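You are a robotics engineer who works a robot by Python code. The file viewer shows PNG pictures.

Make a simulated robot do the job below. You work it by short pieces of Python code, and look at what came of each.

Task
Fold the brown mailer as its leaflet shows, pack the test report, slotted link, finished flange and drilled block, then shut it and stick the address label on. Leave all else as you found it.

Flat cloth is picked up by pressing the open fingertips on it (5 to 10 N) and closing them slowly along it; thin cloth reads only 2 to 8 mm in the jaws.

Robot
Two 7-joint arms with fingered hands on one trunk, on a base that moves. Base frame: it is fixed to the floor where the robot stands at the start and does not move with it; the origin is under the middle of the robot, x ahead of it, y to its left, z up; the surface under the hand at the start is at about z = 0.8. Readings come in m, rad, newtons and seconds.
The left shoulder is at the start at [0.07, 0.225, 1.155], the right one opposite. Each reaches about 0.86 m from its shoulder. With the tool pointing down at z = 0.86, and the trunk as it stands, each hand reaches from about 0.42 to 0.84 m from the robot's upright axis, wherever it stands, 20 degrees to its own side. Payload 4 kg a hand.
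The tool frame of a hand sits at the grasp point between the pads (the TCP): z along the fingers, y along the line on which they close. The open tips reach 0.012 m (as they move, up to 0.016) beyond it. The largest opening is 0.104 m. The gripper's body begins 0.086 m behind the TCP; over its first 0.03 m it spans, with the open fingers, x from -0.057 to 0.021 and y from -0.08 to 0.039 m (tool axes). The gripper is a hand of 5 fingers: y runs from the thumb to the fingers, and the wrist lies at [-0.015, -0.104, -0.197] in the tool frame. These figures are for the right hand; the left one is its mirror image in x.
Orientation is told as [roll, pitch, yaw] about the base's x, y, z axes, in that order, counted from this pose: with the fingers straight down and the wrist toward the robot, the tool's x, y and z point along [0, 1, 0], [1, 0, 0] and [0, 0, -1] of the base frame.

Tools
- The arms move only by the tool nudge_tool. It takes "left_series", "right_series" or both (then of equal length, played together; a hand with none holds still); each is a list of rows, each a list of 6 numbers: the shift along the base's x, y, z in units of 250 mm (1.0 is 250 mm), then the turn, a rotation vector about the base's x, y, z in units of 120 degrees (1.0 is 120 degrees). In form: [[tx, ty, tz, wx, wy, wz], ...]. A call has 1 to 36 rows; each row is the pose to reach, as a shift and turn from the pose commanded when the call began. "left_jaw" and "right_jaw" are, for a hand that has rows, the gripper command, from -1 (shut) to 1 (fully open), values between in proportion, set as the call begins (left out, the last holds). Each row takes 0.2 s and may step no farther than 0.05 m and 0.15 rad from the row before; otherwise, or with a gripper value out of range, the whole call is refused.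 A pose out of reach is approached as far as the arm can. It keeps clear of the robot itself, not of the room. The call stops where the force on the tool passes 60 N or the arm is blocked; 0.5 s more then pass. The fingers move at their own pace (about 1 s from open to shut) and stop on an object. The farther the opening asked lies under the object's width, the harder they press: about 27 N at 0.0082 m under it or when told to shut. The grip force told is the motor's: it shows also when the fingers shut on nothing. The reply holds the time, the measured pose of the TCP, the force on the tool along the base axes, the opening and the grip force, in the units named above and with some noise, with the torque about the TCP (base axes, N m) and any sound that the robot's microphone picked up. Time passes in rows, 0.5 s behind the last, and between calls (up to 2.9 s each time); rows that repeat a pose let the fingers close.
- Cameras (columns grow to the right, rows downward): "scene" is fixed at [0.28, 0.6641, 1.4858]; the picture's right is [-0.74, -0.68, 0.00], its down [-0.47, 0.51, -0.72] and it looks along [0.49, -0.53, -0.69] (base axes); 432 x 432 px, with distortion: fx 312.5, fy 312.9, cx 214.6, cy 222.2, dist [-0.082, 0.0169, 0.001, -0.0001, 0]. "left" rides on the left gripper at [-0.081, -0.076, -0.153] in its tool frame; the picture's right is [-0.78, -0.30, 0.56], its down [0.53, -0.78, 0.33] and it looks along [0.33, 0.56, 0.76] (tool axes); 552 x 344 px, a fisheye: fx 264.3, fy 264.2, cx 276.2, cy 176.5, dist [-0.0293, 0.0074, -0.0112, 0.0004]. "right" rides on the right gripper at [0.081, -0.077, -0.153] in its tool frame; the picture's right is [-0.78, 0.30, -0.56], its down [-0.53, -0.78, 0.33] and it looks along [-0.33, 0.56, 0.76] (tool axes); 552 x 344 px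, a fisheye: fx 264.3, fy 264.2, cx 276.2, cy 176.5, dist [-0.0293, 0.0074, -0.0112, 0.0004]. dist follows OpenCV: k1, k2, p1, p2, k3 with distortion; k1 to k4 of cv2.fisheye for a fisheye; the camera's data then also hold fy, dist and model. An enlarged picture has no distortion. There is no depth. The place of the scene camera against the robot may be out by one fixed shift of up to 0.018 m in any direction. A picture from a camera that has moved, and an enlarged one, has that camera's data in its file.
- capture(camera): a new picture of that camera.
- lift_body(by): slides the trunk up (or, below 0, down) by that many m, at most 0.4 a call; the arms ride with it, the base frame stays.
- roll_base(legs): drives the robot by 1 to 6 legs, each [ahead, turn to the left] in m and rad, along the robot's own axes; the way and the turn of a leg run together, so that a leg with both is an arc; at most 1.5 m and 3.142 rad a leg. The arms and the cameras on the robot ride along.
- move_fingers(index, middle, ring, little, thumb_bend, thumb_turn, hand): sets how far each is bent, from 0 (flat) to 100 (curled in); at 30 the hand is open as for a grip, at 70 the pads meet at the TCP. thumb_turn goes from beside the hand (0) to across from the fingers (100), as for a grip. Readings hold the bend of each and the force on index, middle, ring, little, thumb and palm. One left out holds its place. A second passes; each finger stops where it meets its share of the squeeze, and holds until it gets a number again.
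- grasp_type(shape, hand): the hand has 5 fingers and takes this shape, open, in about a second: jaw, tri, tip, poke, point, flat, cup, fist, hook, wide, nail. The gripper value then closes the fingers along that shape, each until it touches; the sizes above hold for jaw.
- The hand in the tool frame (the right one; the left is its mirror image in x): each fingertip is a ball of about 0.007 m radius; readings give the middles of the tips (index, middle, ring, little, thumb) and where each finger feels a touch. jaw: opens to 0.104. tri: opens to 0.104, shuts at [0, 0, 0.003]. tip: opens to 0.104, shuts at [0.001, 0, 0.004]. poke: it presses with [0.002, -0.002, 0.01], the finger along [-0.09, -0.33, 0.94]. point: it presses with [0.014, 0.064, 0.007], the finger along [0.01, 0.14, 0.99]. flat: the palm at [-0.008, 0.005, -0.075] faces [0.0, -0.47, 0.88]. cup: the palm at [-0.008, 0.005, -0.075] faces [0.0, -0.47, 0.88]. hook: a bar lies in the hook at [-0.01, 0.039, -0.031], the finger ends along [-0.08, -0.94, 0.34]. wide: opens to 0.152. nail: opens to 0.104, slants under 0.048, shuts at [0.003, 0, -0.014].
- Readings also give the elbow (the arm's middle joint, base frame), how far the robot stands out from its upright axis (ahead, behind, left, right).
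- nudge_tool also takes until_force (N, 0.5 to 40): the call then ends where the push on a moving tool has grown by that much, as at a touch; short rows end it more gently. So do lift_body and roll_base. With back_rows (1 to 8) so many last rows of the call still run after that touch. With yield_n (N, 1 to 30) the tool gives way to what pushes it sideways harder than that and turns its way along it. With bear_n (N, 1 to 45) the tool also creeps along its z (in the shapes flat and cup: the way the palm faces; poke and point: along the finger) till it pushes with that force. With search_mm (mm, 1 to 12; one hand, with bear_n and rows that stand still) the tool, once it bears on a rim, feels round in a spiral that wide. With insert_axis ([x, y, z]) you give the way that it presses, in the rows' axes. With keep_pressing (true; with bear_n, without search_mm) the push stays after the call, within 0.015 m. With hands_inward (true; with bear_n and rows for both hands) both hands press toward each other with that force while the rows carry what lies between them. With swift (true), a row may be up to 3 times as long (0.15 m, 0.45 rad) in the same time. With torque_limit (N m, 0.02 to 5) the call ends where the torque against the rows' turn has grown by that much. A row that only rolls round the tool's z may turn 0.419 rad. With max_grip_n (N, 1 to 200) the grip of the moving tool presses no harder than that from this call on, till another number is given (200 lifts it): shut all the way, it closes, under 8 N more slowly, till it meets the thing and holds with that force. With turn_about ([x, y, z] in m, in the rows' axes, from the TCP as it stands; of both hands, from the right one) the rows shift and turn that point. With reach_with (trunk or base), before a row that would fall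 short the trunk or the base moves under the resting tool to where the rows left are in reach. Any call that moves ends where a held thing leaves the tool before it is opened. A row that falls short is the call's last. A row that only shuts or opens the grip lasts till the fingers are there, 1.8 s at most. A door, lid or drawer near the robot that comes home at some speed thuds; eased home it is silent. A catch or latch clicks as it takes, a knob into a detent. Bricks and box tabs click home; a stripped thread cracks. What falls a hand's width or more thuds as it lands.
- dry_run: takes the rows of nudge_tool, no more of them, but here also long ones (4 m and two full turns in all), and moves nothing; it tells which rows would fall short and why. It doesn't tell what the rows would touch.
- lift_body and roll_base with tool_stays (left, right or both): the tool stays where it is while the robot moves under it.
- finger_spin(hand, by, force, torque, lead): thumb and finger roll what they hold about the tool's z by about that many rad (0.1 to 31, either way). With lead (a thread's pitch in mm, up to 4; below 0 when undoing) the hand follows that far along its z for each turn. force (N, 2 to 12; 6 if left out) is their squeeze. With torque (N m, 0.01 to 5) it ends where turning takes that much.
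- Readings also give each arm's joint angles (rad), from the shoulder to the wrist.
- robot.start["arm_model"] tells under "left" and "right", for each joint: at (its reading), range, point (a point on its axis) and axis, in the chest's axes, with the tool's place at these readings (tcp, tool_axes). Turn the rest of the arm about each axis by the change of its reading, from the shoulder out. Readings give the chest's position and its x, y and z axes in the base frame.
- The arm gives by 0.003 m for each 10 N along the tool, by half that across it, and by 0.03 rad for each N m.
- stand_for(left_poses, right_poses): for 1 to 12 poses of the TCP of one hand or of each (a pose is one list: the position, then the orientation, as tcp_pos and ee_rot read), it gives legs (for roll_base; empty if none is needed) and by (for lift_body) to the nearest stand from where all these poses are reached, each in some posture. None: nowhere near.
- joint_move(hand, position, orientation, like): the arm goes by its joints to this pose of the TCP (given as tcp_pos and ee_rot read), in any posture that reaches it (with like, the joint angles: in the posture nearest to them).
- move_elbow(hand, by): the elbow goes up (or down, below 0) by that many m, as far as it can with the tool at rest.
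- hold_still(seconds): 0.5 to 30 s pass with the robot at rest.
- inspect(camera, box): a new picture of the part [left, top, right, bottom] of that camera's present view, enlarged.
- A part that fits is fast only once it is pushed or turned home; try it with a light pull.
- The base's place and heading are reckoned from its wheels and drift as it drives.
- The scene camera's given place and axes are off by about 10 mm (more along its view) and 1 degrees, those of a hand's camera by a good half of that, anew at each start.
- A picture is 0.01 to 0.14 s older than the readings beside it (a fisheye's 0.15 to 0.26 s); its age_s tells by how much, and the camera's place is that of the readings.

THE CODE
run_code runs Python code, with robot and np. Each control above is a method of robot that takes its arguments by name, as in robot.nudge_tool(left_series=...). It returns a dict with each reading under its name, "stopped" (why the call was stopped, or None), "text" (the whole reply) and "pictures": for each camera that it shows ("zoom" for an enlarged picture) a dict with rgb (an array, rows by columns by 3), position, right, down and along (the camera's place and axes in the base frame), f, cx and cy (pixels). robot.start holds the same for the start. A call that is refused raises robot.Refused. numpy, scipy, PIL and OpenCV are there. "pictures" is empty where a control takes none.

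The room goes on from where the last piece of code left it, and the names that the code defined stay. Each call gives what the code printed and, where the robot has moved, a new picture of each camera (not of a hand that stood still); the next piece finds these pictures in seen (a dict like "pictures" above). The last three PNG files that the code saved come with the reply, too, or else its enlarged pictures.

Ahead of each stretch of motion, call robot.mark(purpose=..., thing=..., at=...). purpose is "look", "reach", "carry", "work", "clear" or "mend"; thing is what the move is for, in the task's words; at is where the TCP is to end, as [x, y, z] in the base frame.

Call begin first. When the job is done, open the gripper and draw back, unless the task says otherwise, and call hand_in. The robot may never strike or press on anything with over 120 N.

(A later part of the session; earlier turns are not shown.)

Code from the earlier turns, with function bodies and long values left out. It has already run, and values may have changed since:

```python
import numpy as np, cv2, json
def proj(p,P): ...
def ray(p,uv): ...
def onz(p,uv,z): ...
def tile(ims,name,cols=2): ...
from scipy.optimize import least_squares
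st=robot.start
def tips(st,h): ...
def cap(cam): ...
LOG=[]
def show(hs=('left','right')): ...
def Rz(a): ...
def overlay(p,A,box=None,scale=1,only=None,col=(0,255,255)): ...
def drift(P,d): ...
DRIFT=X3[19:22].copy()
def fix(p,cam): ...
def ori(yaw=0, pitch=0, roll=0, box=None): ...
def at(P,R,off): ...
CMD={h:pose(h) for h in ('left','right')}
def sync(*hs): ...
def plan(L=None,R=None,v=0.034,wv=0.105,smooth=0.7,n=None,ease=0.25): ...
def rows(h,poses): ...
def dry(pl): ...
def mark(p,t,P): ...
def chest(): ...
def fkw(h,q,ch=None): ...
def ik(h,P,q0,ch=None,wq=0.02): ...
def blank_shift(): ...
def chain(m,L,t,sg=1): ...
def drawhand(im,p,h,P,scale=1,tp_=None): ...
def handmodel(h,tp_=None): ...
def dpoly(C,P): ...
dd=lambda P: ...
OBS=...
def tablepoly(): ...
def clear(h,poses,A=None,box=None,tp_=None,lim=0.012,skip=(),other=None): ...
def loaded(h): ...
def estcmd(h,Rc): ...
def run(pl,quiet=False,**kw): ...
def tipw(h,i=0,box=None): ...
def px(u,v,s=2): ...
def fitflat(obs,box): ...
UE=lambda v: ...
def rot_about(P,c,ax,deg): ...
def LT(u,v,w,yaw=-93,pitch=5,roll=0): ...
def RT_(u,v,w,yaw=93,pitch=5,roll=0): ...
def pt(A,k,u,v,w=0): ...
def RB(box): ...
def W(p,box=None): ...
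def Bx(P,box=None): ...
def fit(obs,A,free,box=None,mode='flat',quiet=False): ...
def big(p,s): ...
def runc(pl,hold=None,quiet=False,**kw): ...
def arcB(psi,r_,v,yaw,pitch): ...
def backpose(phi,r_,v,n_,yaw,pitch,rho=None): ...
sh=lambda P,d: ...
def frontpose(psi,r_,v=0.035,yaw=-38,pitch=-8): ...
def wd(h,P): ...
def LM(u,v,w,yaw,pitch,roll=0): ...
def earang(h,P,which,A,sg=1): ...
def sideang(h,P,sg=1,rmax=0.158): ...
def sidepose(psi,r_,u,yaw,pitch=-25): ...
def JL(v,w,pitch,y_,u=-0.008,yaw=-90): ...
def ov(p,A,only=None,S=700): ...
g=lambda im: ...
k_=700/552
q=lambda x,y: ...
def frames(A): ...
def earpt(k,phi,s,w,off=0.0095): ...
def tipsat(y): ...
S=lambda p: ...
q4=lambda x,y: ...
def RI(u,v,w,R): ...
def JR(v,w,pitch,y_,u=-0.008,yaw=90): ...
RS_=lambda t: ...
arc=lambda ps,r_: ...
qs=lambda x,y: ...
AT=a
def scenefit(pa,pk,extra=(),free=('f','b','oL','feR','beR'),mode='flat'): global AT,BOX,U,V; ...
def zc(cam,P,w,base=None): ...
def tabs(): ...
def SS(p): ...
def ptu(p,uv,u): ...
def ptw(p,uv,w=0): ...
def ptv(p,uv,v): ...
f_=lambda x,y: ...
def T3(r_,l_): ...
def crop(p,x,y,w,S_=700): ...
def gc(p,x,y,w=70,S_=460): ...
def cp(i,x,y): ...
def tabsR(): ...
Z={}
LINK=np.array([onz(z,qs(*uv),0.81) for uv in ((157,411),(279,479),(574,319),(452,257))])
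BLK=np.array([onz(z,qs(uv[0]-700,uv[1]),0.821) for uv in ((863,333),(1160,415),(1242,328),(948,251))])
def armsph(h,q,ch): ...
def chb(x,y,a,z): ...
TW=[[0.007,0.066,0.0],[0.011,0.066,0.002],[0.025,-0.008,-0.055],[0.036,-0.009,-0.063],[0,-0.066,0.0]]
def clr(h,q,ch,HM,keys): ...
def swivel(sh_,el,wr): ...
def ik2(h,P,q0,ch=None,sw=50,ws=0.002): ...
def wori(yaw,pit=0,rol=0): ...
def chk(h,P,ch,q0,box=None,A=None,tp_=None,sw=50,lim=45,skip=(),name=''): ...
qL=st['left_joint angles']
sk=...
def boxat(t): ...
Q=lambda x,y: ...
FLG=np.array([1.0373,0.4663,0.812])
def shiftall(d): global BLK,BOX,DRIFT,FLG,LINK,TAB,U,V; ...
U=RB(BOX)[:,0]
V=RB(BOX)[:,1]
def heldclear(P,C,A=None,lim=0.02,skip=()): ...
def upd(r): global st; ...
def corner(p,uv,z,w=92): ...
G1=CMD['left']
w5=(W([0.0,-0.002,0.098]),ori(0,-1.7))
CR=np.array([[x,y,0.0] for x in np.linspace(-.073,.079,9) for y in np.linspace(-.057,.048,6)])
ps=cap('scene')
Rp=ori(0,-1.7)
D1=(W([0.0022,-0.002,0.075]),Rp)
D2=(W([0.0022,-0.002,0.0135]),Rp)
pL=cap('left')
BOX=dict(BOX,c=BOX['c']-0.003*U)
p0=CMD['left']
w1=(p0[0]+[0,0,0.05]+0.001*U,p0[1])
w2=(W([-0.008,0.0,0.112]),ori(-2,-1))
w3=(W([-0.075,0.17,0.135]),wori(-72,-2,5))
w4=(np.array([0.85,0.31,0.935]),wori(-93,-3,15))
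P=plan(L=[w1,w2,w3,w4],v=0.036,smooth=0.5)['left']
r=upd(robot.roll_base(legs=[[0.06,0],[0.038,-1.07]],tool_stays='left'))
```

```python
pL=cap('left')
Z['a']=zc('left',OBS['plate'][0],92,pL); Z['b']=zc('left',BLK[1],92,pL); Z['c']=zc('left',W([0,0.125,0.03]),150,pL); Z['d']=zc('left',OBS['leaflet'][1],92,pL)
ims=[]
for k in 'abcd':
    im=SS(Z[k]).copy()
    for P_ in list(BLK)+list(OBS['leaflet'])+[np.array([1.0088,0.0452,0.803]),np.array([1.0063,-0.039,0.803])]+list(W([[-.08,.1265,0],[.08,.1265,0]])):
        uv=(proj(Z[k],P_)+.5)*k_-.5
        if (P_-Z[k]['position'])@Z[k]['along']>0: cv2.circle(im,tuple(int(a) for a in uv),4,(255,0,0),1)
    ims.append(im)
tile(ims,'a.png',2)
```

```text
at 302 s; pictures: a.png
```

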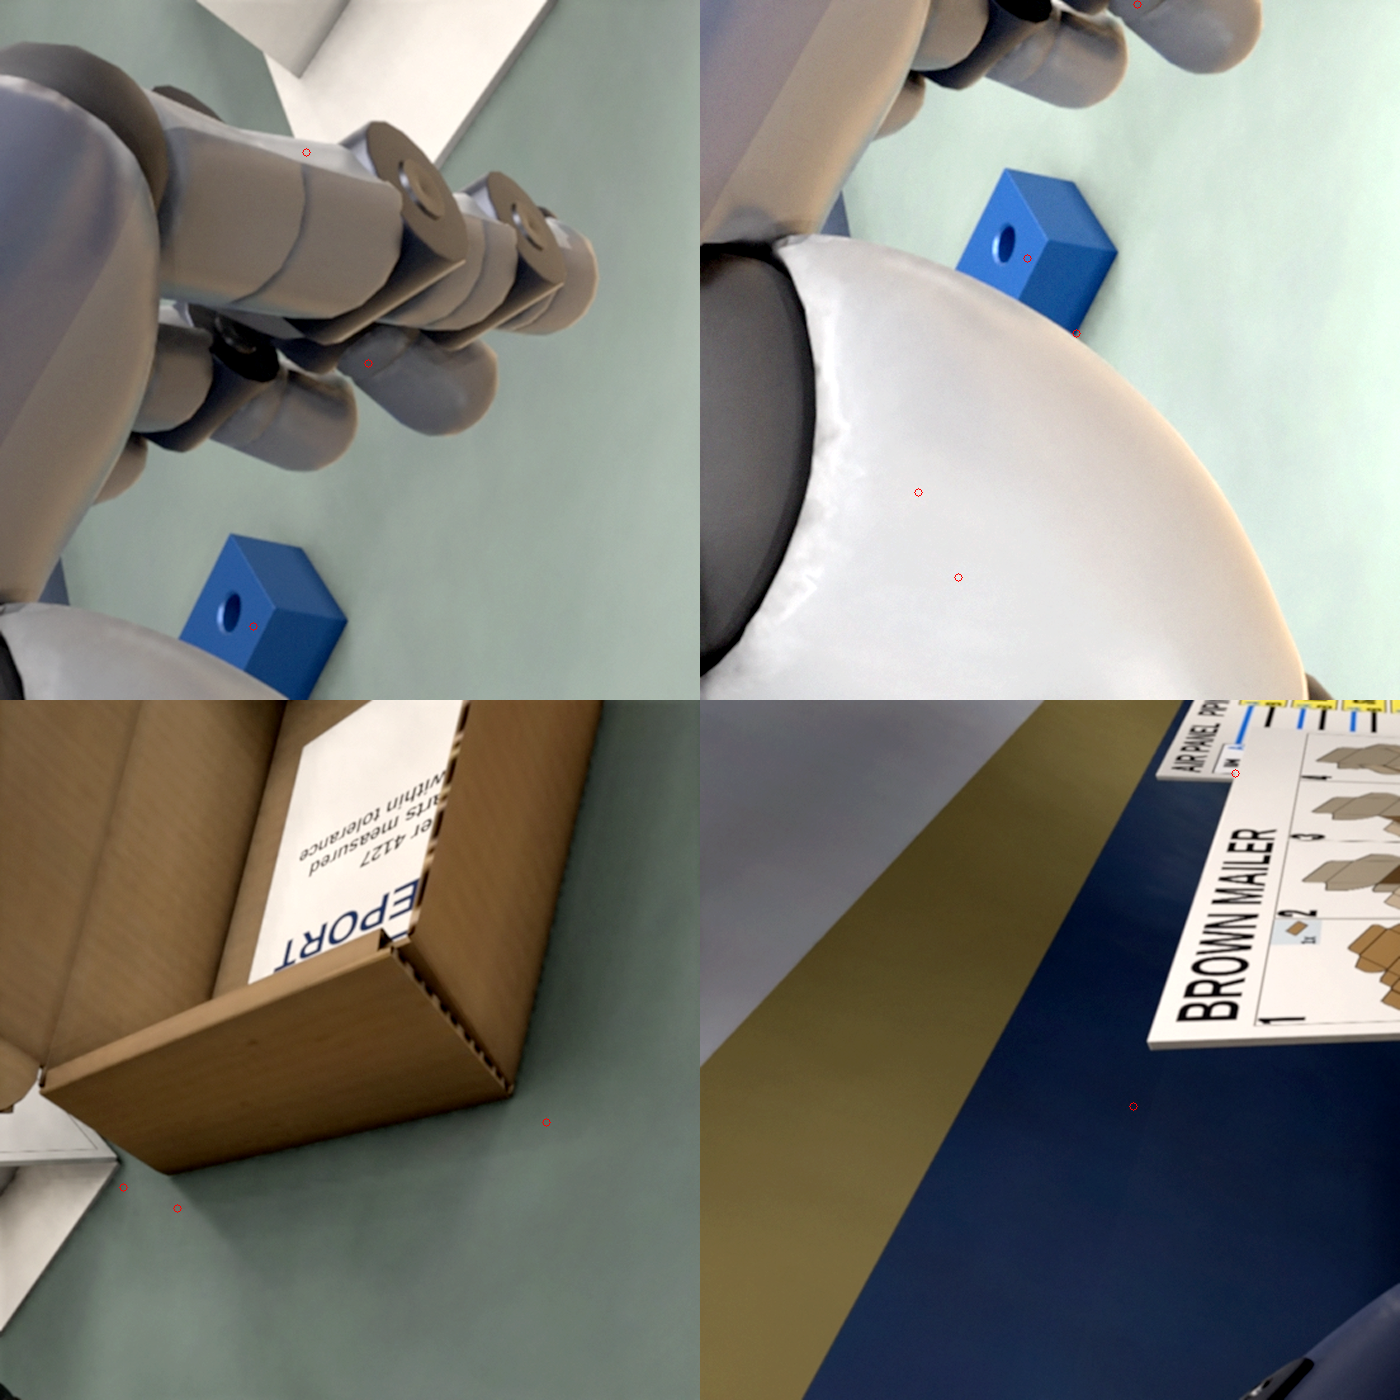

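```python
def fitdrift(obs):
    def f(d):
        r=[]
        for p,uv,P in obs:
            e=drift(P,d)-p['position']; dr=ray(p,uv); r.append(e-dr*(e@dr))
        return np.concatenate(r)*1000
    s=least_squares(f,np.zeros(3),loss='soft_l1',f_scale=2); print('drift',s.x.round(4),np.linalg.norm(f(s.x).reshape(-1,3),axis=1).round(1)); return s.x
ob=[(Z['b'],q(1048-700,240),BLK[1]),(Z['b'],q(1005-700,169),BLK[2]),(Z['b'],q(1118-700,251),BLK[1]-[0,0,0.021]),(Z['a'],q(301,78),np.array([1.0063,-0.039,0.803])),
    (Z['d'],q(1149-700,1043-700),OBS['leaflet'][1]),(Z['c'],q(118,1159-700),OBS['leaflet'][0])]
d=fitdrift(ob); shiftall(d); print(DRIFT)
print('box bottom corners',Bx(onz(Z['c'],q(511,1096-700),0.8005)).round(4),Bx(onz(Z['c'],q(168,1175-700),0.8005)).round(4))
print(LINK.round(4),BLK.round(4),FLG.round(4),BOX)
print(st['text'])
```

```text
drift [ 0.0064 -0.0082 -0.0492] [1.1 1.4 0.8 1.5 3.6 1.8]
[-0.00808633 -0.00539581 -0.04591025]
box bottom corners [-0.0778  0.1195 -0.0011] [ 0.0813  0.1212 -0.0011]
[[ 1.1427 -0.0608  0.81  ]
 [ 1.0993 -0.0587  0.81  ]
 [ 1.0957 -0.1576  0.81  ]
 [ 1.1389 -0.1594  0.81  ]] [[1.1178 0.1222 0.821 ]
 [1.0464 0.1004 0.821 ]
 [1.0568 0.067  0.821 ]
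 [1.1279 0.0895 0.821 ]] [1.0488 0.4366 0.812 ] {'c': array([0.65642763, 0.03026318, 0.8016    ]), 'a': np.float64(-0.8799464170558875)}
time: 302.1
left_tcp_pos: [0.8526, 0.2966, 0.933]
left_ee_rot: [0.262, -0.055, -1.665]
left_ft_force: [-0.4, -0.2, 0.2]
left_ft_torque: [0.03, -0.01, 0.0]
left_opening: 0.1115
left_gripper_force: 0.0
left_shape: fingers
left_bend: [28.0, 30.0, 28.0, 27.0, 35.0, 96.0]
left_finger forces: [0.1, 0.1, 0.0, 0.1, 0.0, 0.1]
left_fingertips: [[-0.0074, 0.0616, 0.0019], [0.0115, 0.0589, 0.004], [0.0277, 0.0632, -0.0011], [0.0432, 0.0598, -0.0214], [-0.0008, -0.065, 0.0004]]
left_joint angles: [1.079, 2.527, -1.662, 2.122, 2.611, -0.661, -1.768]
left_elbow: [0.5922, 0.5466, 1.2754]
right_tcp_pos: [0.031, -0.186, 0.9715]
right_ee_rot: [0.004, -0.08, -0.395]
right_ft_force: [-0.2, -0.1, 0.3]
right_ft_torque: [0.0, 0.0, -0.01]
right_opening: 0.0584
right_gripper_force: 0.1
right_shape: jaw
right_bend: [48.0, 48.0, 48.0, 48.0, 48.0, 100.0]
right_finger forces: [0.0, 0.1, 0.1, 0.0, 0.0, 0.1]
right_fingertips: [[0.0063, 0.0357, 0.0045], [-0.0109, 0.0359, 0.0034], [-0.0278, 0.0363, 0.0001], [-0.0418, 0.0393, -0.0121], [0.0, -0.0371, 0.0031]]
right_joint angles: [1.126, 2.55, -1.477, 2.358, -0.665, 0.833, 1.866]
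right_elbow: [-0.1564, 0.1301, 1.2696]
trunk travel left (down, up): [-0.649, 0.291]
robot x, y, heading: [0.2917, 0.1961, -1.049]
stands out: [0.27, 0.27, 0.627, 0.566]
chest position: [0.2952, 0.1951, 1.1549]
chest axes: [[0.4958, -0.8685, 0.0001], [0.8685, 0.4958, -0.0003], [0.0002, 0.0003, 1.0]]
at 302 s; pictures: none, as the robot has not moved
```

```python
BOX=dict(BOX,c=BOX['c']+0.001*U-0.004*V)
lc=LINK.mean(0); la=np.degrees(np.arctan2(*((LINK[2]+LINK[3]-LINK[0]-LINK[1])[[1,0]]))); print(lc,la)
Rl=wori(la-2,-2,25)
w1=(np.array([1.03,0.175,0.905]),wori(la-3,-3,21)); w2=(np.array([1.112,0.02,0.875]),Rl); w3=(np.r_[lc[:2]+[0,0.012],0.852],Rl); w4=(np.r_[lc[:2],0.812],Rl)
P=plan(L=[w1,w2,w3],v=0.03,ease=0.6)['left']; print(len(P))
TW2=[[-0.006,0.068,-0.003],[0.011,0.069,-0.002],[0.027,0.069,-0.005],[0.043,0.066,-0.025],[0,-0.069,-0.003]]
for sw in (45,75,105):
    qq=st['left_joint angles']
    for i,p in enumerate(P[3::2]+[P[-1],w4]):
        qq=chk('left',p,None,qq if sw>70 else [0.9,0.8,-0.5,0.9,1.3,-0.9,-1.3],BOX,AT,TW2,sw=sw,name=f'{sw} {i}',skip=('table',),lim=45)
dry({'left':P+[w4]})
```

```text
[ 1.11916924 -0.10912805  0.81      ] -92.17533792810026
18
45 0 err 0.0 0.0 d 0.385 sw 45 el [0.64 0.48 0.95] [ 2.51  2.48 -1.85  1.98  1.52 -1.58 -1.12] {}
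45 1 err 0.0 0.0 d 0.422 sw 45 el [0.69 0.46 0.96] [ 2.63  2.37 -2.01  1.83  1.44 -1.5  -1.14] {}
45 2 err 0.0 0.0 d 0.466 sw 45 el [0.73 0.42 0.97] [-0.32  0.89  0.92  1.64  1.37 -1.41 -1.18] {}
45 3 err 0.0 0.0 d 0.497 sw 45 el [0.77 0.38 0.97] [-0.07  0.95  0.62  1.49  1.28 -1.3  -1.17] {}
45 4 err 0.0 0.0 d 0.533 sw 45 el [0.79 0.33 0.98] [ 0.24  0.97  0.3   1.31  1.21 -1.19 -1.17] {'wall': (45, 'little3')}
45 5 err 0.0 0.0 d 0.559 sw 45 el [0.81 0.28 0.99] [ 0.49  0.93  0.03  1.15  1.17 -1.1  -1.16] {'wall': (32, 'little3')}
45 6 err 0.0 0.0 d 0.579 sw 45 el [0.82 0.24 1.  ] [ 0.67  0.88 -0.16  1.02  1.14 -1.04 -1.15] {'leaflet': (36, 'cam'), 'wall': (30, 'little3')}
45 7 err 0.0 0.0 d 0.593 sw 45 el [0.82 0.21 1.01] [ 0.78  0.83 -0.27  0.91  1.14 -0.99 -1.16] {'leaflet': (26, 'fore'), 'wall': (30, 'little3'), 'dL': (40, 'fore')}
45 8 err 0.0 0.0 d 0.593 sw 45 el [0.82 0.21 1.01] [ 0.78  0.83 -0.27  0.91  1.14 -0.99 -1.16] {'leaflet': (26, 'fore'), 'wall': (30, 'little3'), 'dL': (40, 'fore')}
45 9 err 0.0 0.0 d 0.607 sw 45 el [0.81 0.2  1.  ] [ 0.8   0.77 -0.31  0.78  1.16 -0.9  -1.24] {'leaflet': (27, 'fore'), 'wall': (30, 'little3'), 'prop': (37, 'cam'), 'propback': (37, 'cam'), 'dL': (23, 'fore')}
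75 0 err 0.0 0.0 d 0.385 sw 75 el [0.63 0.54 1.06] [ 1.97  2.37 -1.8   1.98  1.8  -1.13 -1.16] {}
75 1 err 0.0 0.0 d 0.422 sw 75 el [0.69 0.52 1.06] [ 2.06  2.21 -1.91  1.83  1.76 -1.08 -1.16] {}
75 2 err 0.0 0.0 d 0.466 sw 75 el [0.74 0.48 1.06] [ 2.25  2.04 -2.11  1.64  1.72 -1.01 -1.17] {}
75 3 err 0.0 0.0 d 0.497 sw 75 el [0.78 0.43 1.06] [ 2.64  1.91 -2.53  1.49  1.64 -0.94 -1.12] {}
75 4 err 0.0 0.0 d 0.533 sw 75 el [0.82 0.37 1.06] [ 0.15  1.27 -0.05  1.31  1.59 -0.87 -1.1 ] {'wall': (45, 'little3')}
75 5 err 0.0 0.0 d 0.559 sw 75 el [0.83 0.32 1.06] [ 0.63  1.2  -0.55  1.15  1.56 -0.82 -1.08] {'wall': (32, 'little3')}
75 6 err 0.0 0.0 d 0.579 sw 75 el [0.84 0.27 1.06] [ 0.87  1.1  -0.79  1.02  1.55 -0.78 -1.08] {'leaflet': (36, 'cam'), 'wall': (30, 'little3')}
75 7 err 0.0 0.0 d 0.593 sw 75 el [0.84 0.24 1.06] [ 0.98  1.01 -0.91  0.91  1.56 -0.76 -1.09] {'leaflet': (29, 'fore'), 'wall': (30, 'little3')}
75 8 err 0.0 0.0 d 0.593 sw 75 el [0.84 0.24 1.06] [ 0.98  1.01 -0.91  0.91  1.56 -0.76 -1.09] {'leaflet': (29, 'fore'), 'wall': (30, 'little3')}
75 9 err 0.0 0.0 d 0.607 sw 75 el [0.84 0.22 1.05] [ 0.97  0.93 -0.92  0.78  1.61 -0.7  -1.19] {'leaflet': (30, 'fore'), 'wall': (30, 'little3'), 'prop': (37, 'cam'), 'propback': (37, 'cam')}
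105 0 err 0.0 0.0 d 0.385 sw 105 el [0.65 0.55 1.2 ] [ 1.36  2.3  -1.66  1.98  2.22 -0.73 -1.4 ] {}
105 1 err 0.0 0.0 d 0.422 sw 105 el [0.7  0.52 1.19] [ 1.35  2.12 -1.65  1.83  2.21 -0.68 -1.38] {}
105 2 err 0.0 0.0 d 0.466 sw 105 el [0.76 0.48 1.18] [ 1.33  1.92 -1.63  1.64  2.21 -0.65 -1.38] {}
105 3 err 0.0 0.0 d 0.497 sw 105 el [0.8  0.43 1.16] [ 1.22  1.71 -1.52  1.49  2.14 -0.59 -1.29] {}
105 4 err 0.0 0.0 d 0.533 sw 105 el [0.83 0.37 1.15] [ 1.67  1.49 -1.98  1.31  2.1  -0.56 -1.24] {'wall': (45, 'little3')}
105 5 err 0.0 0.0 d 0.559 sw 105 el [0.85 0.31 1.14] [ 1.47  1.31 -1.79  1.15  2.09 -0.54 -1.2 ] {'wall': (32, 'little3')}
105 6 err 0.0 0.0 d 0.579 sw 105 el [0.85 0.27 1.13] [ 1.43  1.17 -1.76  1.02  2.09 -0.53 -1.18] {'leaflet': (36, 'cam'), 'wall': (30, 'little3')}
105 7 err 0.0 0.0 d 0.593 sw 105 el [0.85 0.23 1.12] [ 1.41  1.07 -1.75  0.91  2.11 -0.54 -1.19] {'leaflet': (27, 'fore'), 'wall': (30, 'little3')}
105 8 err 0.0 0.0 d 0.593 sw 105 el [0.85 0.23 1.12] [ 1.41  1.07 -1.75  0.91  2.11 -0.54 -1.19] {'leaflet': (27, 'fore'), 'wall': (30, 'little3')}
105 9 err 0.0 0.0 d 0.607 sw 105 el [0.85 0.21 1.1 ] [ 1.29  0.98 -1.67  0.78  2.19 -0.51 -1.3 ] {'leaflet': (26, 'fore'), 'wall': (30, 'little3'), 'prop': (37, 'cam'), 'propback': (37, 'cam')}
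DRY every row is in reach
left fingertips at the last pose, as now bent (base frame): [[1.109, -0.17, 0.81], [1.126, -0.169, 0.815], [1.139, -0.174, 0.827], [1.145, -0.171, 0.851], [1.124, -0.045, 0.81]]
at 302 s; pictures: scene
```

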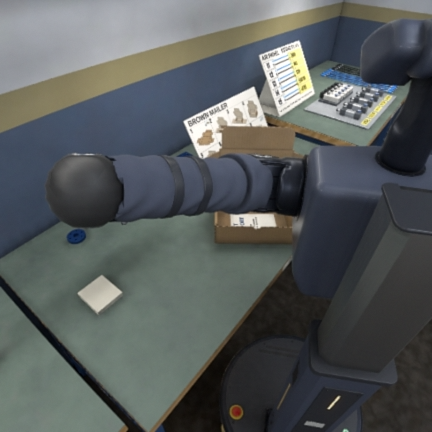

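```python
mark('reach','slotted link',w4[0])
r=run({'left':P},left_jaw=0.55,max_grip_n=8); print(st['left_elbow'],st['left_fingertips'])
pL=cap('left'); Z['a']=zc('left',lc,190,pL); im=SS(Z['a']).copy()
for P_ in LINK: cv2.circle(im,tuple(int(a) for a in (proj(Z['a'],P_)+.5)*k_-.5),4,(255,0,0),1)
tile([im,SS(zc('scene',[1.05,0.0,0.9],130))],'a.png',2)
```

```text
t 306.2 stopped None
left [1.1197, -0.0959, 0.8528] [ 24.9  -1.9 -94.9] F [-0.3, 0.0, 0.6] T [-0.01, 0.01, 0.0] ff [0.0, 0.0, 0.0, 0.1, 0.1, 0.0] op 0.1163 q [1.127, 1.063, -1.206, 0.916, 1.745, -0.679, -1.094]
[0.8504, 0.2421, 1.0838] [[-0.0059, 0.0642, -0.0003], [0.0113, 0.0662, 0.0002], [0.027, 0.0664, -0.0037], [0.0436, 0.0638, -0.0246], [0.0, -0.065, -0.0035]]
at 306 s; pictures: scene, left, a.png
```

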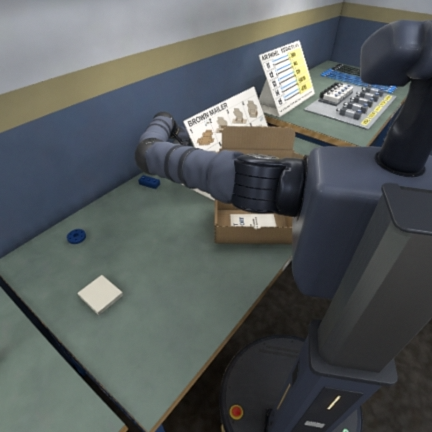

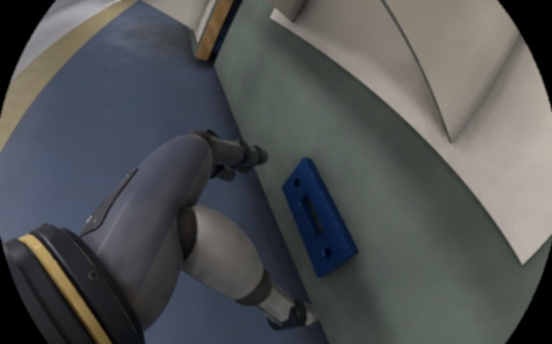

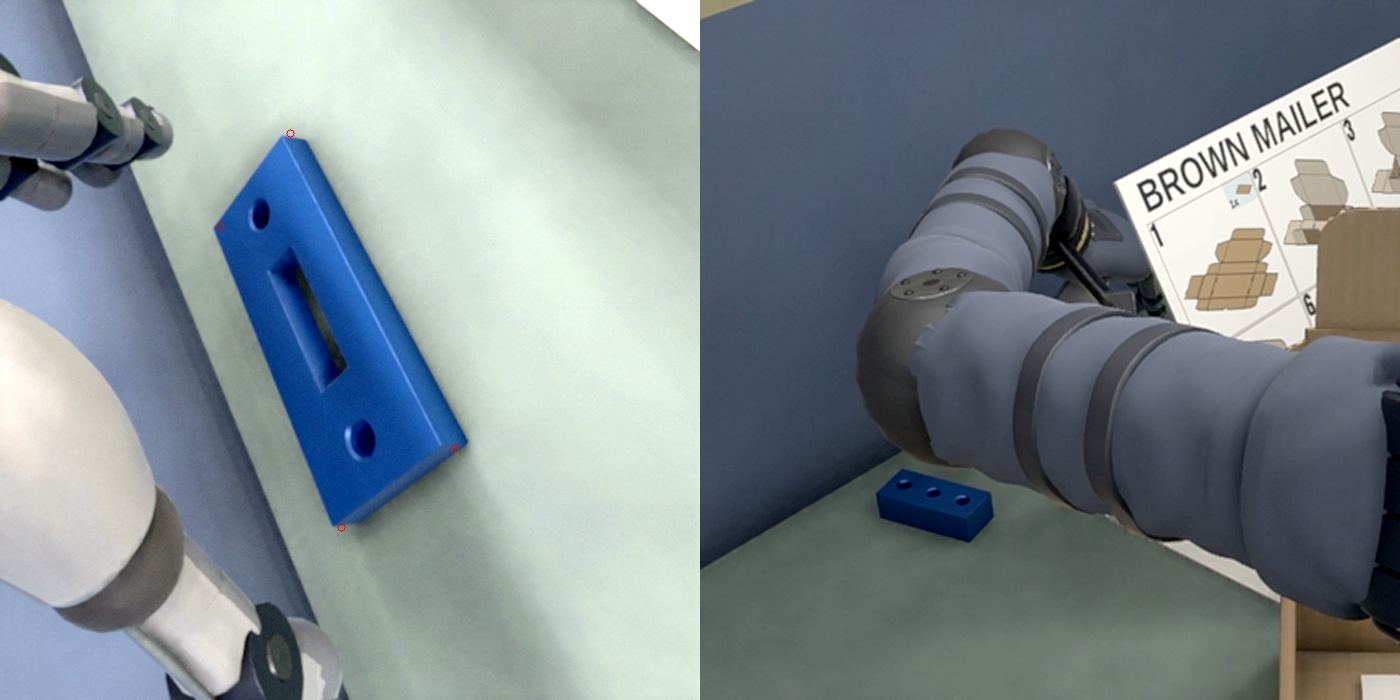

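```python
uvs=[(333,524),(442,448),(283,135),(214,229)]
def f(x):
    r=[]
    for uv,P_ in zip(uvs,LINK):
        e=(P_-lc)@Rz(x[3]).T+lc+x[:3]-Z['a']['position']; dr=ray(Z['a'],q(*uv)); r.append(e-dr*(e@dr))
    return np.concatenate(r)*1000
s=least_squares(f,np.zeros(4)); print(s.x.round(4),np.abs(s.fun).max())
print((np.array([onz(Z['a'],q(*uv),0.81) for uv in uvs])-LINK).round(4))
lc2=lc+s.x[:3]; la2=la+np.degrees(s.x[3]); print(lc2,la2)
```

```text
[ 0.0027 -0.0018  0.0002  0.003 ] 0.26690811287539973
[[ 0.0025 -0.0021  0.    ]
 [ 0.0029 -0.0017  0.    ]
 [ 0.0028 -0.0023  0.    ]
 [ 0.0033 -0.0018  0.    ]]
[ 1.12184565 -0.11096048  0.81020342] -92.00421569792951
at 306 s; pictures: none, as the robot has not moved
```

```python
Rl=wori(la2,-2.3,23); ld=np.array([np.cos(np.radians(la2)),np.sin(np.radians(la2)),0])
Gk=(np.r_[lc2[:2],0.8100]+[0.003,0,0]+0.0035*ld,Rl)
chk('left',Gk,None,st['left_joint angles'],BOX,AT,TW2,sw=85,skip=('table',),lim=45)
P=plan(L=[(Gk[0]-0.006*ld+[0,0,0.022],Rl),(Gk[0]-0.004*ld+[0,0,0.004],Rl),Gk],v=0.009,smooth=0.3,ease=0.4)['left']
mark('reach','slotted link',Gk[0])
r=run({'left':P},left_jaw=0.45); print(st['left_touch'],tips(st,'left').round(4))
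r=upd(robot.move_fingers(hand='left',index=42)); show(['left']); print(st['left_fingertips'],st['left_touch'],tips(st,'left').round(4),st['left_bend'])
pL=cap('left'); tile([SS(zc('left',lc2,200,pL)),SS(zc('left',tips(st,'left')[4],92,pL))],'a.png',2)
```

```text
err 0.0 0.0 d 0.616 sw 85 el [0.84 0.2  1.06] [ 1.11  0.92 -1.2   0.69  1.83 -0.66 -1.21] {'leaflet': (25, 'fore'), 'wall': (21, 'little3'), 'prop': (27, 'cam'), 'propback': (27, 'cam')}
t 307.9 stopped None
left [1.1258, -0.1137, 0.8097] [ 23.1  -2.2 -92.7] F [-0.5, 0.5, 0.4] T [0.0, 0.01, 0.0] ff [0.1, 0.1, 0.1, 0.0, 0.0, 0.0] op 0.1094 q [1.093, 0.915, -1.155, 0.684, 1.798, -0.668, -1.208]
None [[ 1.1176 -0.1767  0.8083]
 [ 1.1336 -0.1755  0.8141]
 [ 1.1477 -0.1774  0.8241]
 [ 1.1538 -0.1734  0.8484]
 [ 1.129  -0.0517  0.8069]]
t 308.8 stopped None
left [1.1257, -0.1141, 0.8095] [ 23.1  -2.2 -92.8] F [0.2, -0.1, 0.1] T [-0.04, 0.0, 0.03] ff [0.5, 0.1, 0.1, 0.0, 0.0, 0.0] op 0.1034 q [1.091, 0.913, -1.155, 0.684, 1.798, -0.667, -1.21]
[[-0.0059, 0.0565, 0.0045], [0.0107, 0.0615, 0.0023], [0.0276, 0.0631, -0.0013], [0.0426, 0.0597, -0.0214], [0.0001, -0.0621, 0.0005]] [[-0.0078, 0.0537, 0.0066], None, None, None, None] [[ 1.1193 -0.1706  0.8052]
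 [ 1.1334 -0.1759  0.8139]
 [ 1.1475 -0.1778  0.8239]
 [ 1.1536 -0.1738  0.8482]
 [ 1.129  -0.0522  0.8067]] [32.0, 28.0, 28.0, 28.0, 38.0, 97.0]
at 309 s; pictures: scene, left, a.png
```

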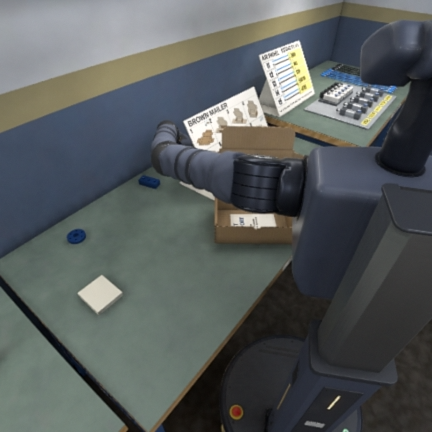

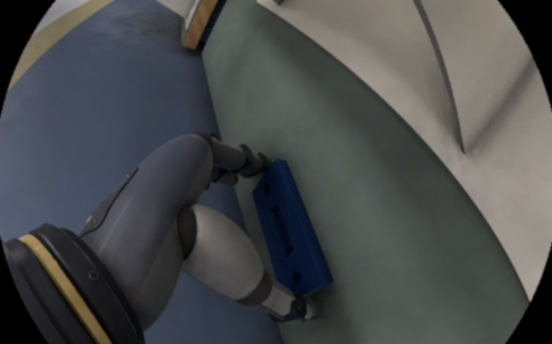

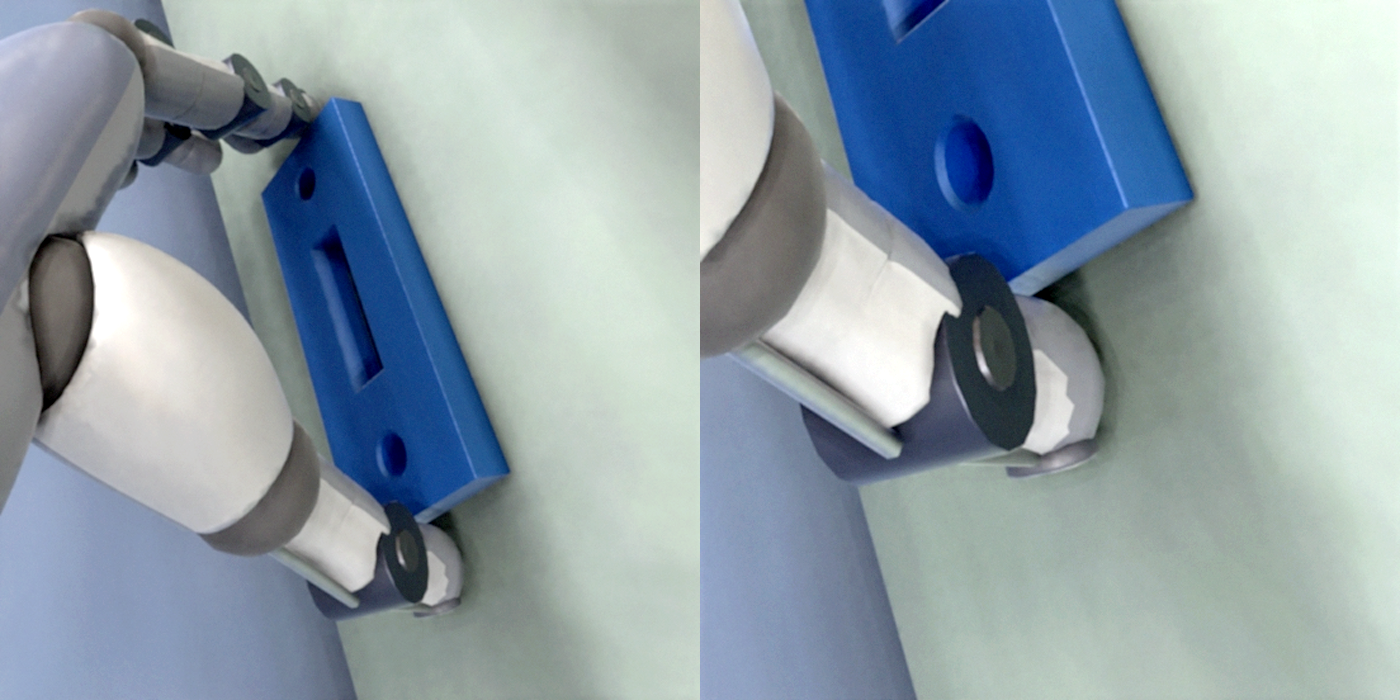

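```python
r=upd(robot.hold_still(seconds=0.5)); show(['left']); print(st['left_fingertips'],st['left_touch'],tips(st,'left').round(4),st['left_bend'],st['left_mean force'],st['left_gripper_force'])
pL=cap('left'); tile([SS(zc('left',tips(st,'left')[0],92,pL)),SS(zc('left',tips(st,'left')[4],92,pL))],'a.png',2)
```

```text
t 309.3 stopped None
left [1.1255, -0.1157, 0.8104] [ 23.1  -2.3 -92.7] F [-0.1, -0.2, 1.4] T [0.0, -0.01, 0.0] ff [0.7, 0.0, 0.1, 0.1, 0.1, 0.0] op 0.1024 q [1.091, 0.915, -1.155, 0.684, 1.798, -0.667, -1.21]
[[-0.0061, 0.0546, 0.0046], [0.0107, 0.0615, 0.0023], [0.0276, 0.0631, -0.0013], [0.0426, 0.0597, -0.0214], [0.0001, -0.0621, 0.0005]] [[-0.0092, 0.0508, 0.0056], None, None, None, None] [[ 1.1191 -0.1703  0.806 ]
 [ 1.1333 -0.1775  0.8149]
 [ 1.1474 -0.1794  0.825 ]
 [ 1.1535 -0.1753  0.8492]
 [ 1.1287 -0.0537  0.8075]] [32.0, 28.0, 28.0, 28.0, 38.0, 97.0] [0.09, -0.38, 0.07] 0.7
at 309 s; pictures: scene, a.png
```

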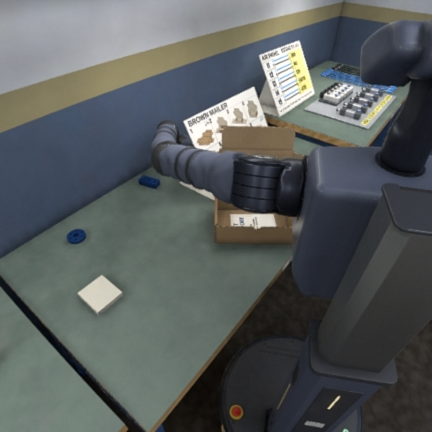

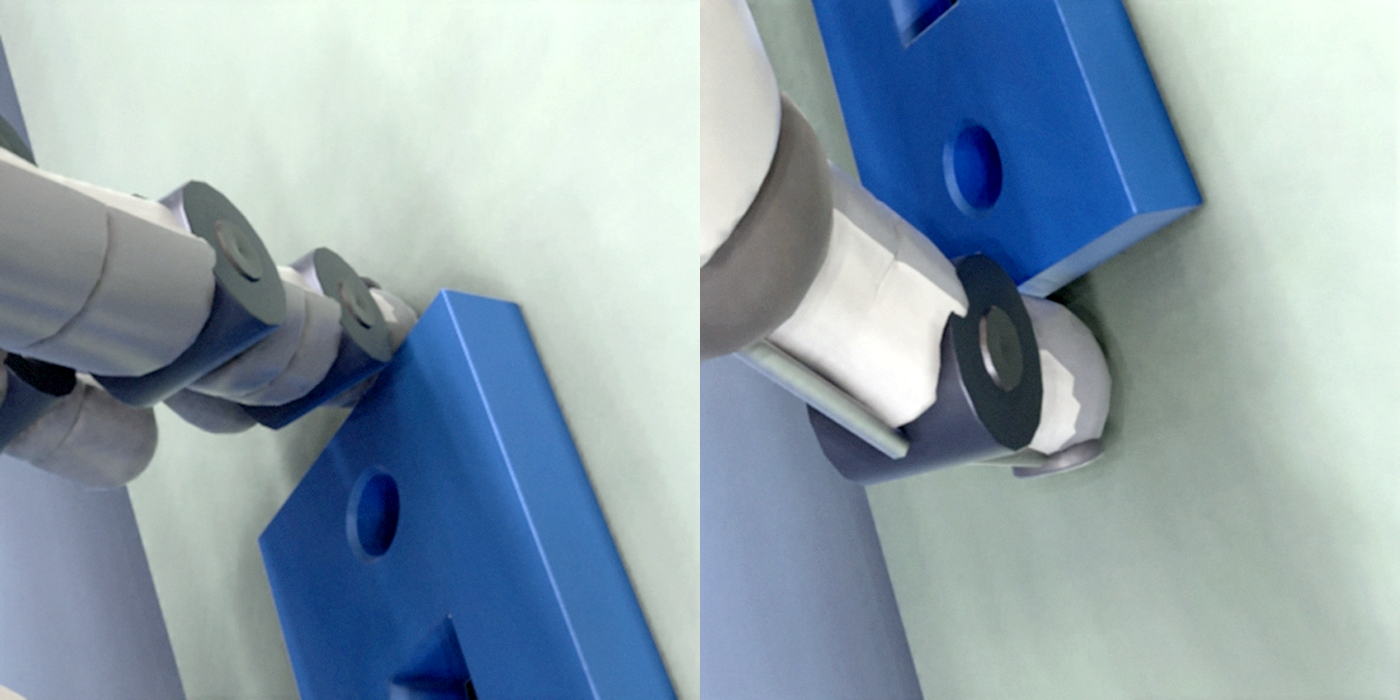

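```python
th=CMD['left'][0]+CMD['left'][1]@np.array([0,-0.062,0.0005])
Gk2=at(th+0.002*ld+[0,0,0.0003],wori(la2,-3.3,23),[0,-0.062,0.0005])
r=run({'left':[Gk2]*3}); print(st['left_fingertips'],st['left_touch'],tips(st,'left').round(4),st['left_bend'],st['left_gripper_force'])
```

```text
t 310.0 stopped None
left [1.1262, -0.1167, 0.8117] [ 23.   -3.  -93.2] F [-0.5, 0.8, -0.1] T [-0.02, -0.01, 0.02] ff [0.0, 0.0, 0.0, 0.0, 0.3, 0.1] op 0.1032 q [1.086, 0.913, -1.14, 0.681, 1.815, -0.668, -1.234]
[[-0.0073, 0.0549, 0.004], [0.0107, 0.0615, 0.0023], [0.0276, 0.0631, -0.0013], [0.0426, 0.0597, -0.0214], [-0.0002, -0.0627, 0.0]] None [[ 1.118  -0.1715  0.8081]
 [ 1.1335 -0.1785  0.817 ]
 [ 1.1476 -0.1804  0.827 ]
 [ 1.1538 -0.176   0.8512]
 [ 1.1295 -0.0542  0.8083]] [32.0, 28.0, 28.0, 28.0, 38.0, 97.0] 0.6
at 310 s; pictures: scene
```

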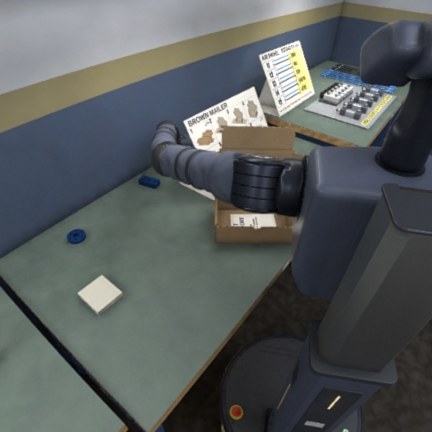

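```python
r=upd(robot.move_fingers(hand='left',index=43)); show(['left']); print(st['left_fingertips'],st['left_touch'],tips(st,'left').round(4),st['left_bend'],st['left_gripper_force'])
pL=cap('left'); tile([SS(zc('left',tips(st,'left')[0],92,pL)),SS(zc('left',tips(st,'left')[4],92,pL))],'a.png',2)
```

```text
t 310.9 stopped None
left [1.1262, -0.1168, 0.8118] [ 23.   -3.  -93.2] F [-0.5, 0.8, -0.4] T [-0.04, -0.03, 0.0] ff [0.0, 0.1, 0.0, 0.1, 0.4, 0.0] op 0.1037 q [1.086, 0.913, -1.14, 0.681, 1.815, -0.668, -1.234]
[[-0.0062, 0.056, 0.0043], [0.0107, 0.0615, 0.0023], [0.0276, 0.0631, -0.0013], [0.0426, 0.0597, -0.0214], [-0.0002, -0.0627, 0.0]] [None, None, None, None, [-0.0001, -0.0553, -0.0009]] [[ 1.1191 -0.1728  0.8084]
 [ 1.1335 -0.1786  0.8171]
 [ 1.1476 -0.1805  0.8271]
 [ 1.1538 -0.1761  0.8513]
 [ 1.1295 -0.0543  0.8084]] [32.0, 28.0, 28.0, 28.0, 38.0, 97.0] 0.2
at 311 s; pictures: scene, a.png
```

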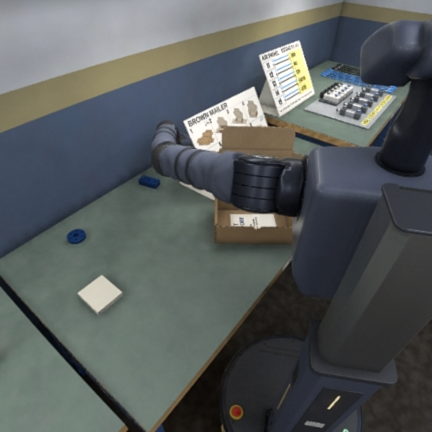

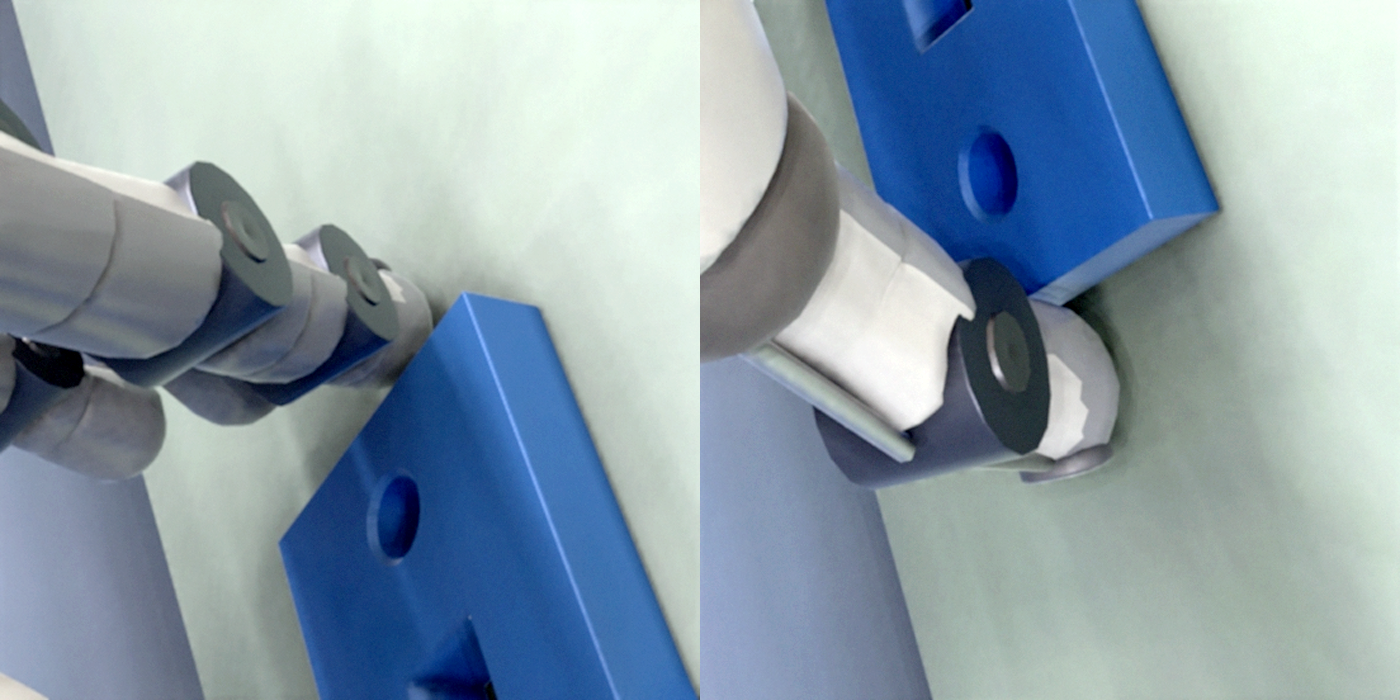

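```python
print(LOG[-1]['text'][:1200])
r=upd(robot.hold_still(seconds=0.5)); show(['left']); print(st['left_fingertips'],st['left_touch'],st['left_bend'],st['left_gripper_force'])
```

```text
time: 310.9
left_tcp_pos: [1.1262, -0.1168, 0.8118]
left_ee_rot: [0.402, -0.053, -1.626]
left_ft_force: [-0.5, 0.8, -0.4]
left_mean force: [-0.04, 0.52, 0.08]
left_ft_torque: [-0.04, -0.03, 0.0]
left_opening: 0.1037
left_gripper_force: 0.2
left_shape: fingers
left_bend: [32.0, 28.0, 28.0, 28.0, 38.0, 97.0]
left_finger forces: [0.0, 0.1, 0.0, 0.1, 0.4, 0.0]
left_fingertips: [[-0.0062, 0.056, 0.0043], [0.0107, 0.0615, 0.0023], [0.0276, 0.0631, -0.0013], [0.0426, 0.0597, -0.0214], [-0.0002, -0.0627, 0.0]]
left_touch: [-, -, -, -, [-0.0001, -0.0553, -0.0009]]
left_joint angles: [1.086, 0.913, -1.14, 0.681, 1.815, -0.668, -1.234]
left_elbow: [0.8373, 0.2005, 1.0595]
right_tcp_pos: [0.0312, -0.1863, 0.9715]
right_ee_rot: [0.005, -0.083, -0.394]
right_ft_force: [0.0, 0.1, 0.3]
right_mean force: [0.0, 0.18, -0.32]
right_ft_torque: [0.01, 0.02, 0.03]
right_opening: 0.0584
right_gripper_force: 0.1
right_shape: jaw
right_bend: [48.0, 48.0, 48.0, 48.0, 48.0, 100.0]
right_finger forces: [0.0, 0.1, 0.0, 0.0, 0.0, 0.0]
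right_fingertips: [[0.0063, 0.0357, 0.0045], [-0.0109, 0.0359, 0.0034], [-0.0278, 0.0363, 0.0001], [-0.0418, 0.0393, -0.0121], [0.0, -0.0371, 0.0031]]
right_joint angles: [1.126, 2
t 311.4 stopped None
left [1.1261, -0.1168, 0.8118] [ 23.   -3.  -93.2] F [-0.3, -0.4, 0.8] T [0.0, -0.01, -0.03] ff [0.0, 0.0, 0.0, 0.1, 0.4, 0.1] op 0.1038 q [1.086, 0.913, -1.14, 0.681, 1.815, -0.668, -1.234]
[[-0.0062, 0.056, 0.0043], [0.0107, 0.0615, 0.0023], [0.0276, 0.0631, -0.0013], [0.0426, 0.0597, -0.0214], [-0.0002, -0.0627, 0.0]] [None, None, None, None, [-0.0002, -0.0548, -0.0012]] [32.0, 28.0, 28.0, 28.0, 38.0, 97.0] 0.2
at 311 s; pictures: scene
```

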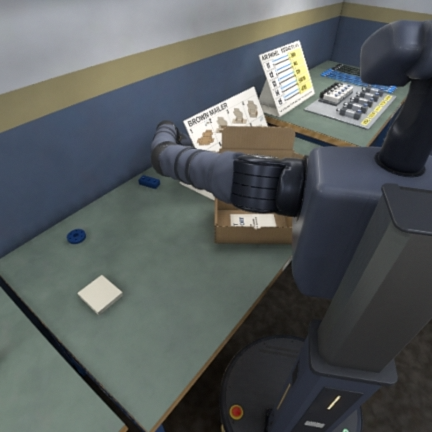

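```python
r=run({'left':[Gk2]*4},left_jaw=0.092/0.152*2-1,max_grip_n=7); print(st['left_fingertips'],st['left_touch'],tips(st,'left').round(4),st['left_bend'],st['left_gripper_force'],st['left_mean force'])
pL=cap('left'); tile([SS(zc('left',tips(st,'left')[0],92,pL)),SS(zc('left',tips(st,'left')[4],92,pL))],'a.png',2)
```

```text
t 312.7 stopped None
left [1.1233, -0.1157, 0.8122] [ 23.   -2.9 -93.3] F [0.6, -0.1, 1.2] T [0.04, 0.0, 0.0] ff [5.2, 0.8, 0.0, 0.1, 5.7, 0.1] op 0.0944 q [1.084, 0.922, -1.147, 0.703, 1.805, -0.663, -1.213]
[[-0.0064, 0.054, 0.0036], [0.0111, 0.0522, 0.0044], [0.0273, 0.0492, 0.0], [0.0417, 0.0488, -0.0149], [0.0016, -0.058, 0.0014]] [[-0.0065, 0.0493, 0.0021], [0.0091, 0.0493, 0.009], None, None, [0.0001, -0.0508, 0.0002]] [[ 1.1157 -0.1696  0.8091]
 [ 1.1322 -0.1684  0.8151]
 [ 1.1456 -0.1657  0.8253]
 [ 1.1531 -0.1647  0.8446]
 [ 1.1286 -0.058   0.8086]] [33.0, 35.0, 38.0, 40.0, 31.0, 98.0] 6.7 [0.23, 0.5, 1.3]
at 313 s; pictures: scene, left, a.png
```

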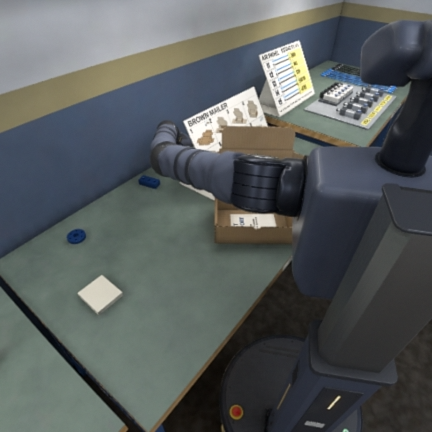

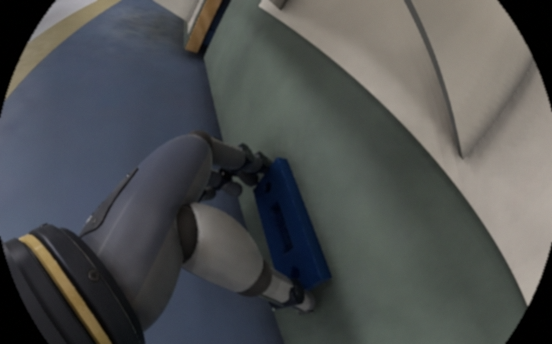

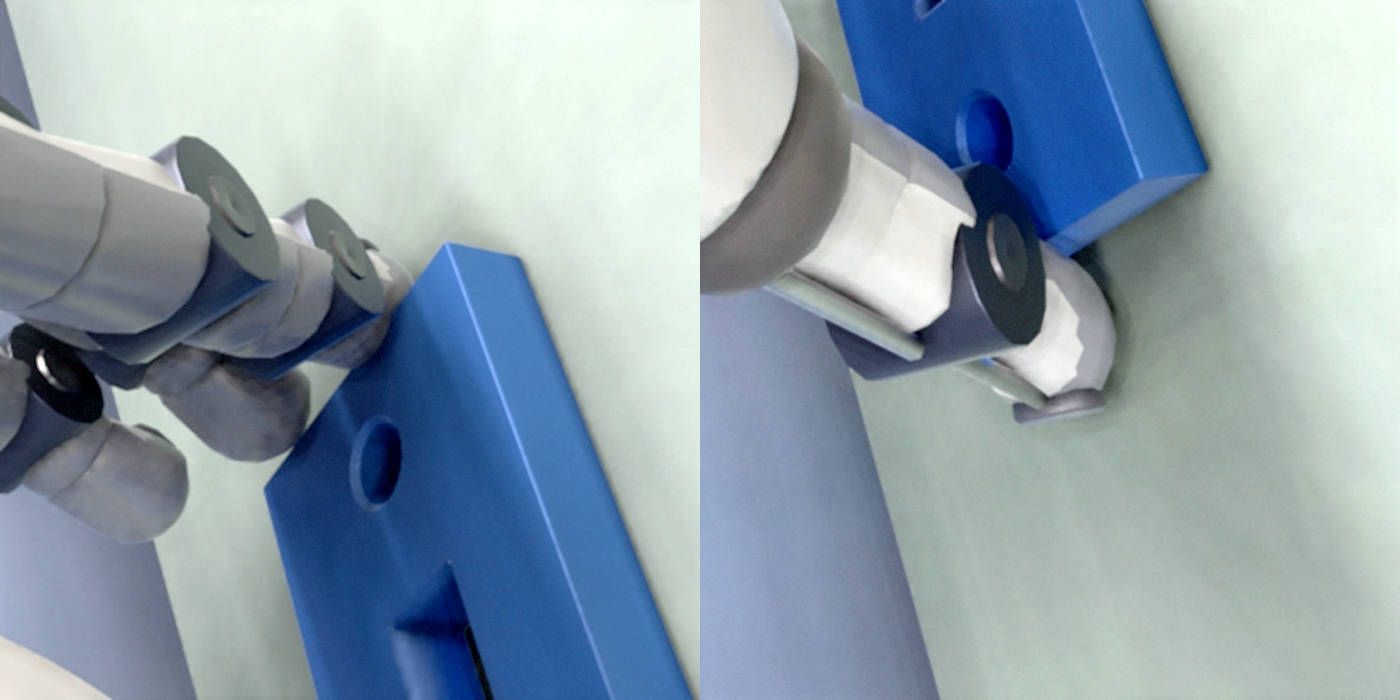

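```python
G0=CMD['left']
mark('carry','slotted link',W([0.02,0,0.02]))
r=run({'left':[sh(G0,np.array([0,y_,z_])) for y_,z_ in ((0,0.002),(0.001,0.005),(0.003,0.009),(0.006,0.013))]}); print(st['left_fingertips'],st['left_touch'],st['left_gripper_force'])
pL=cap('left'); tile([SS(zc('left',tips(st,'left')[0],92,pL)),SS(zc('left',tips(st,'left')[4],92,pL))],'a.png',2)
```

```text
t 314.0 stopped None
left [1.122, -0.1099, 0.8246] [ 23.   -2.9 -93.3] F [0.6, 0.7, -0.6] T [-0.03, 0.01, -0.01] ff [4.6, 0.2, 0.0, 0.0, 4.8, 0.0] op 0.093 q [1.107, 0.967, -1.199, 0.763, 1.822, -0.656, -1.178]
[[-0.0064, 0.054, 0.0036], [0.0111, 0.0514, 0.0048], [0.0272, 0.0478, -0.0003], [0.0429, 0.0477, -0.0144], [0.0003, -0.0569, 0.0022]] [[-0.0066, 0.0491, 0.0036], None, None, None, [-0.0009, -0.0517, 0.0006]] 4.6
at 314 s; pictures: scene, left, a.png
```

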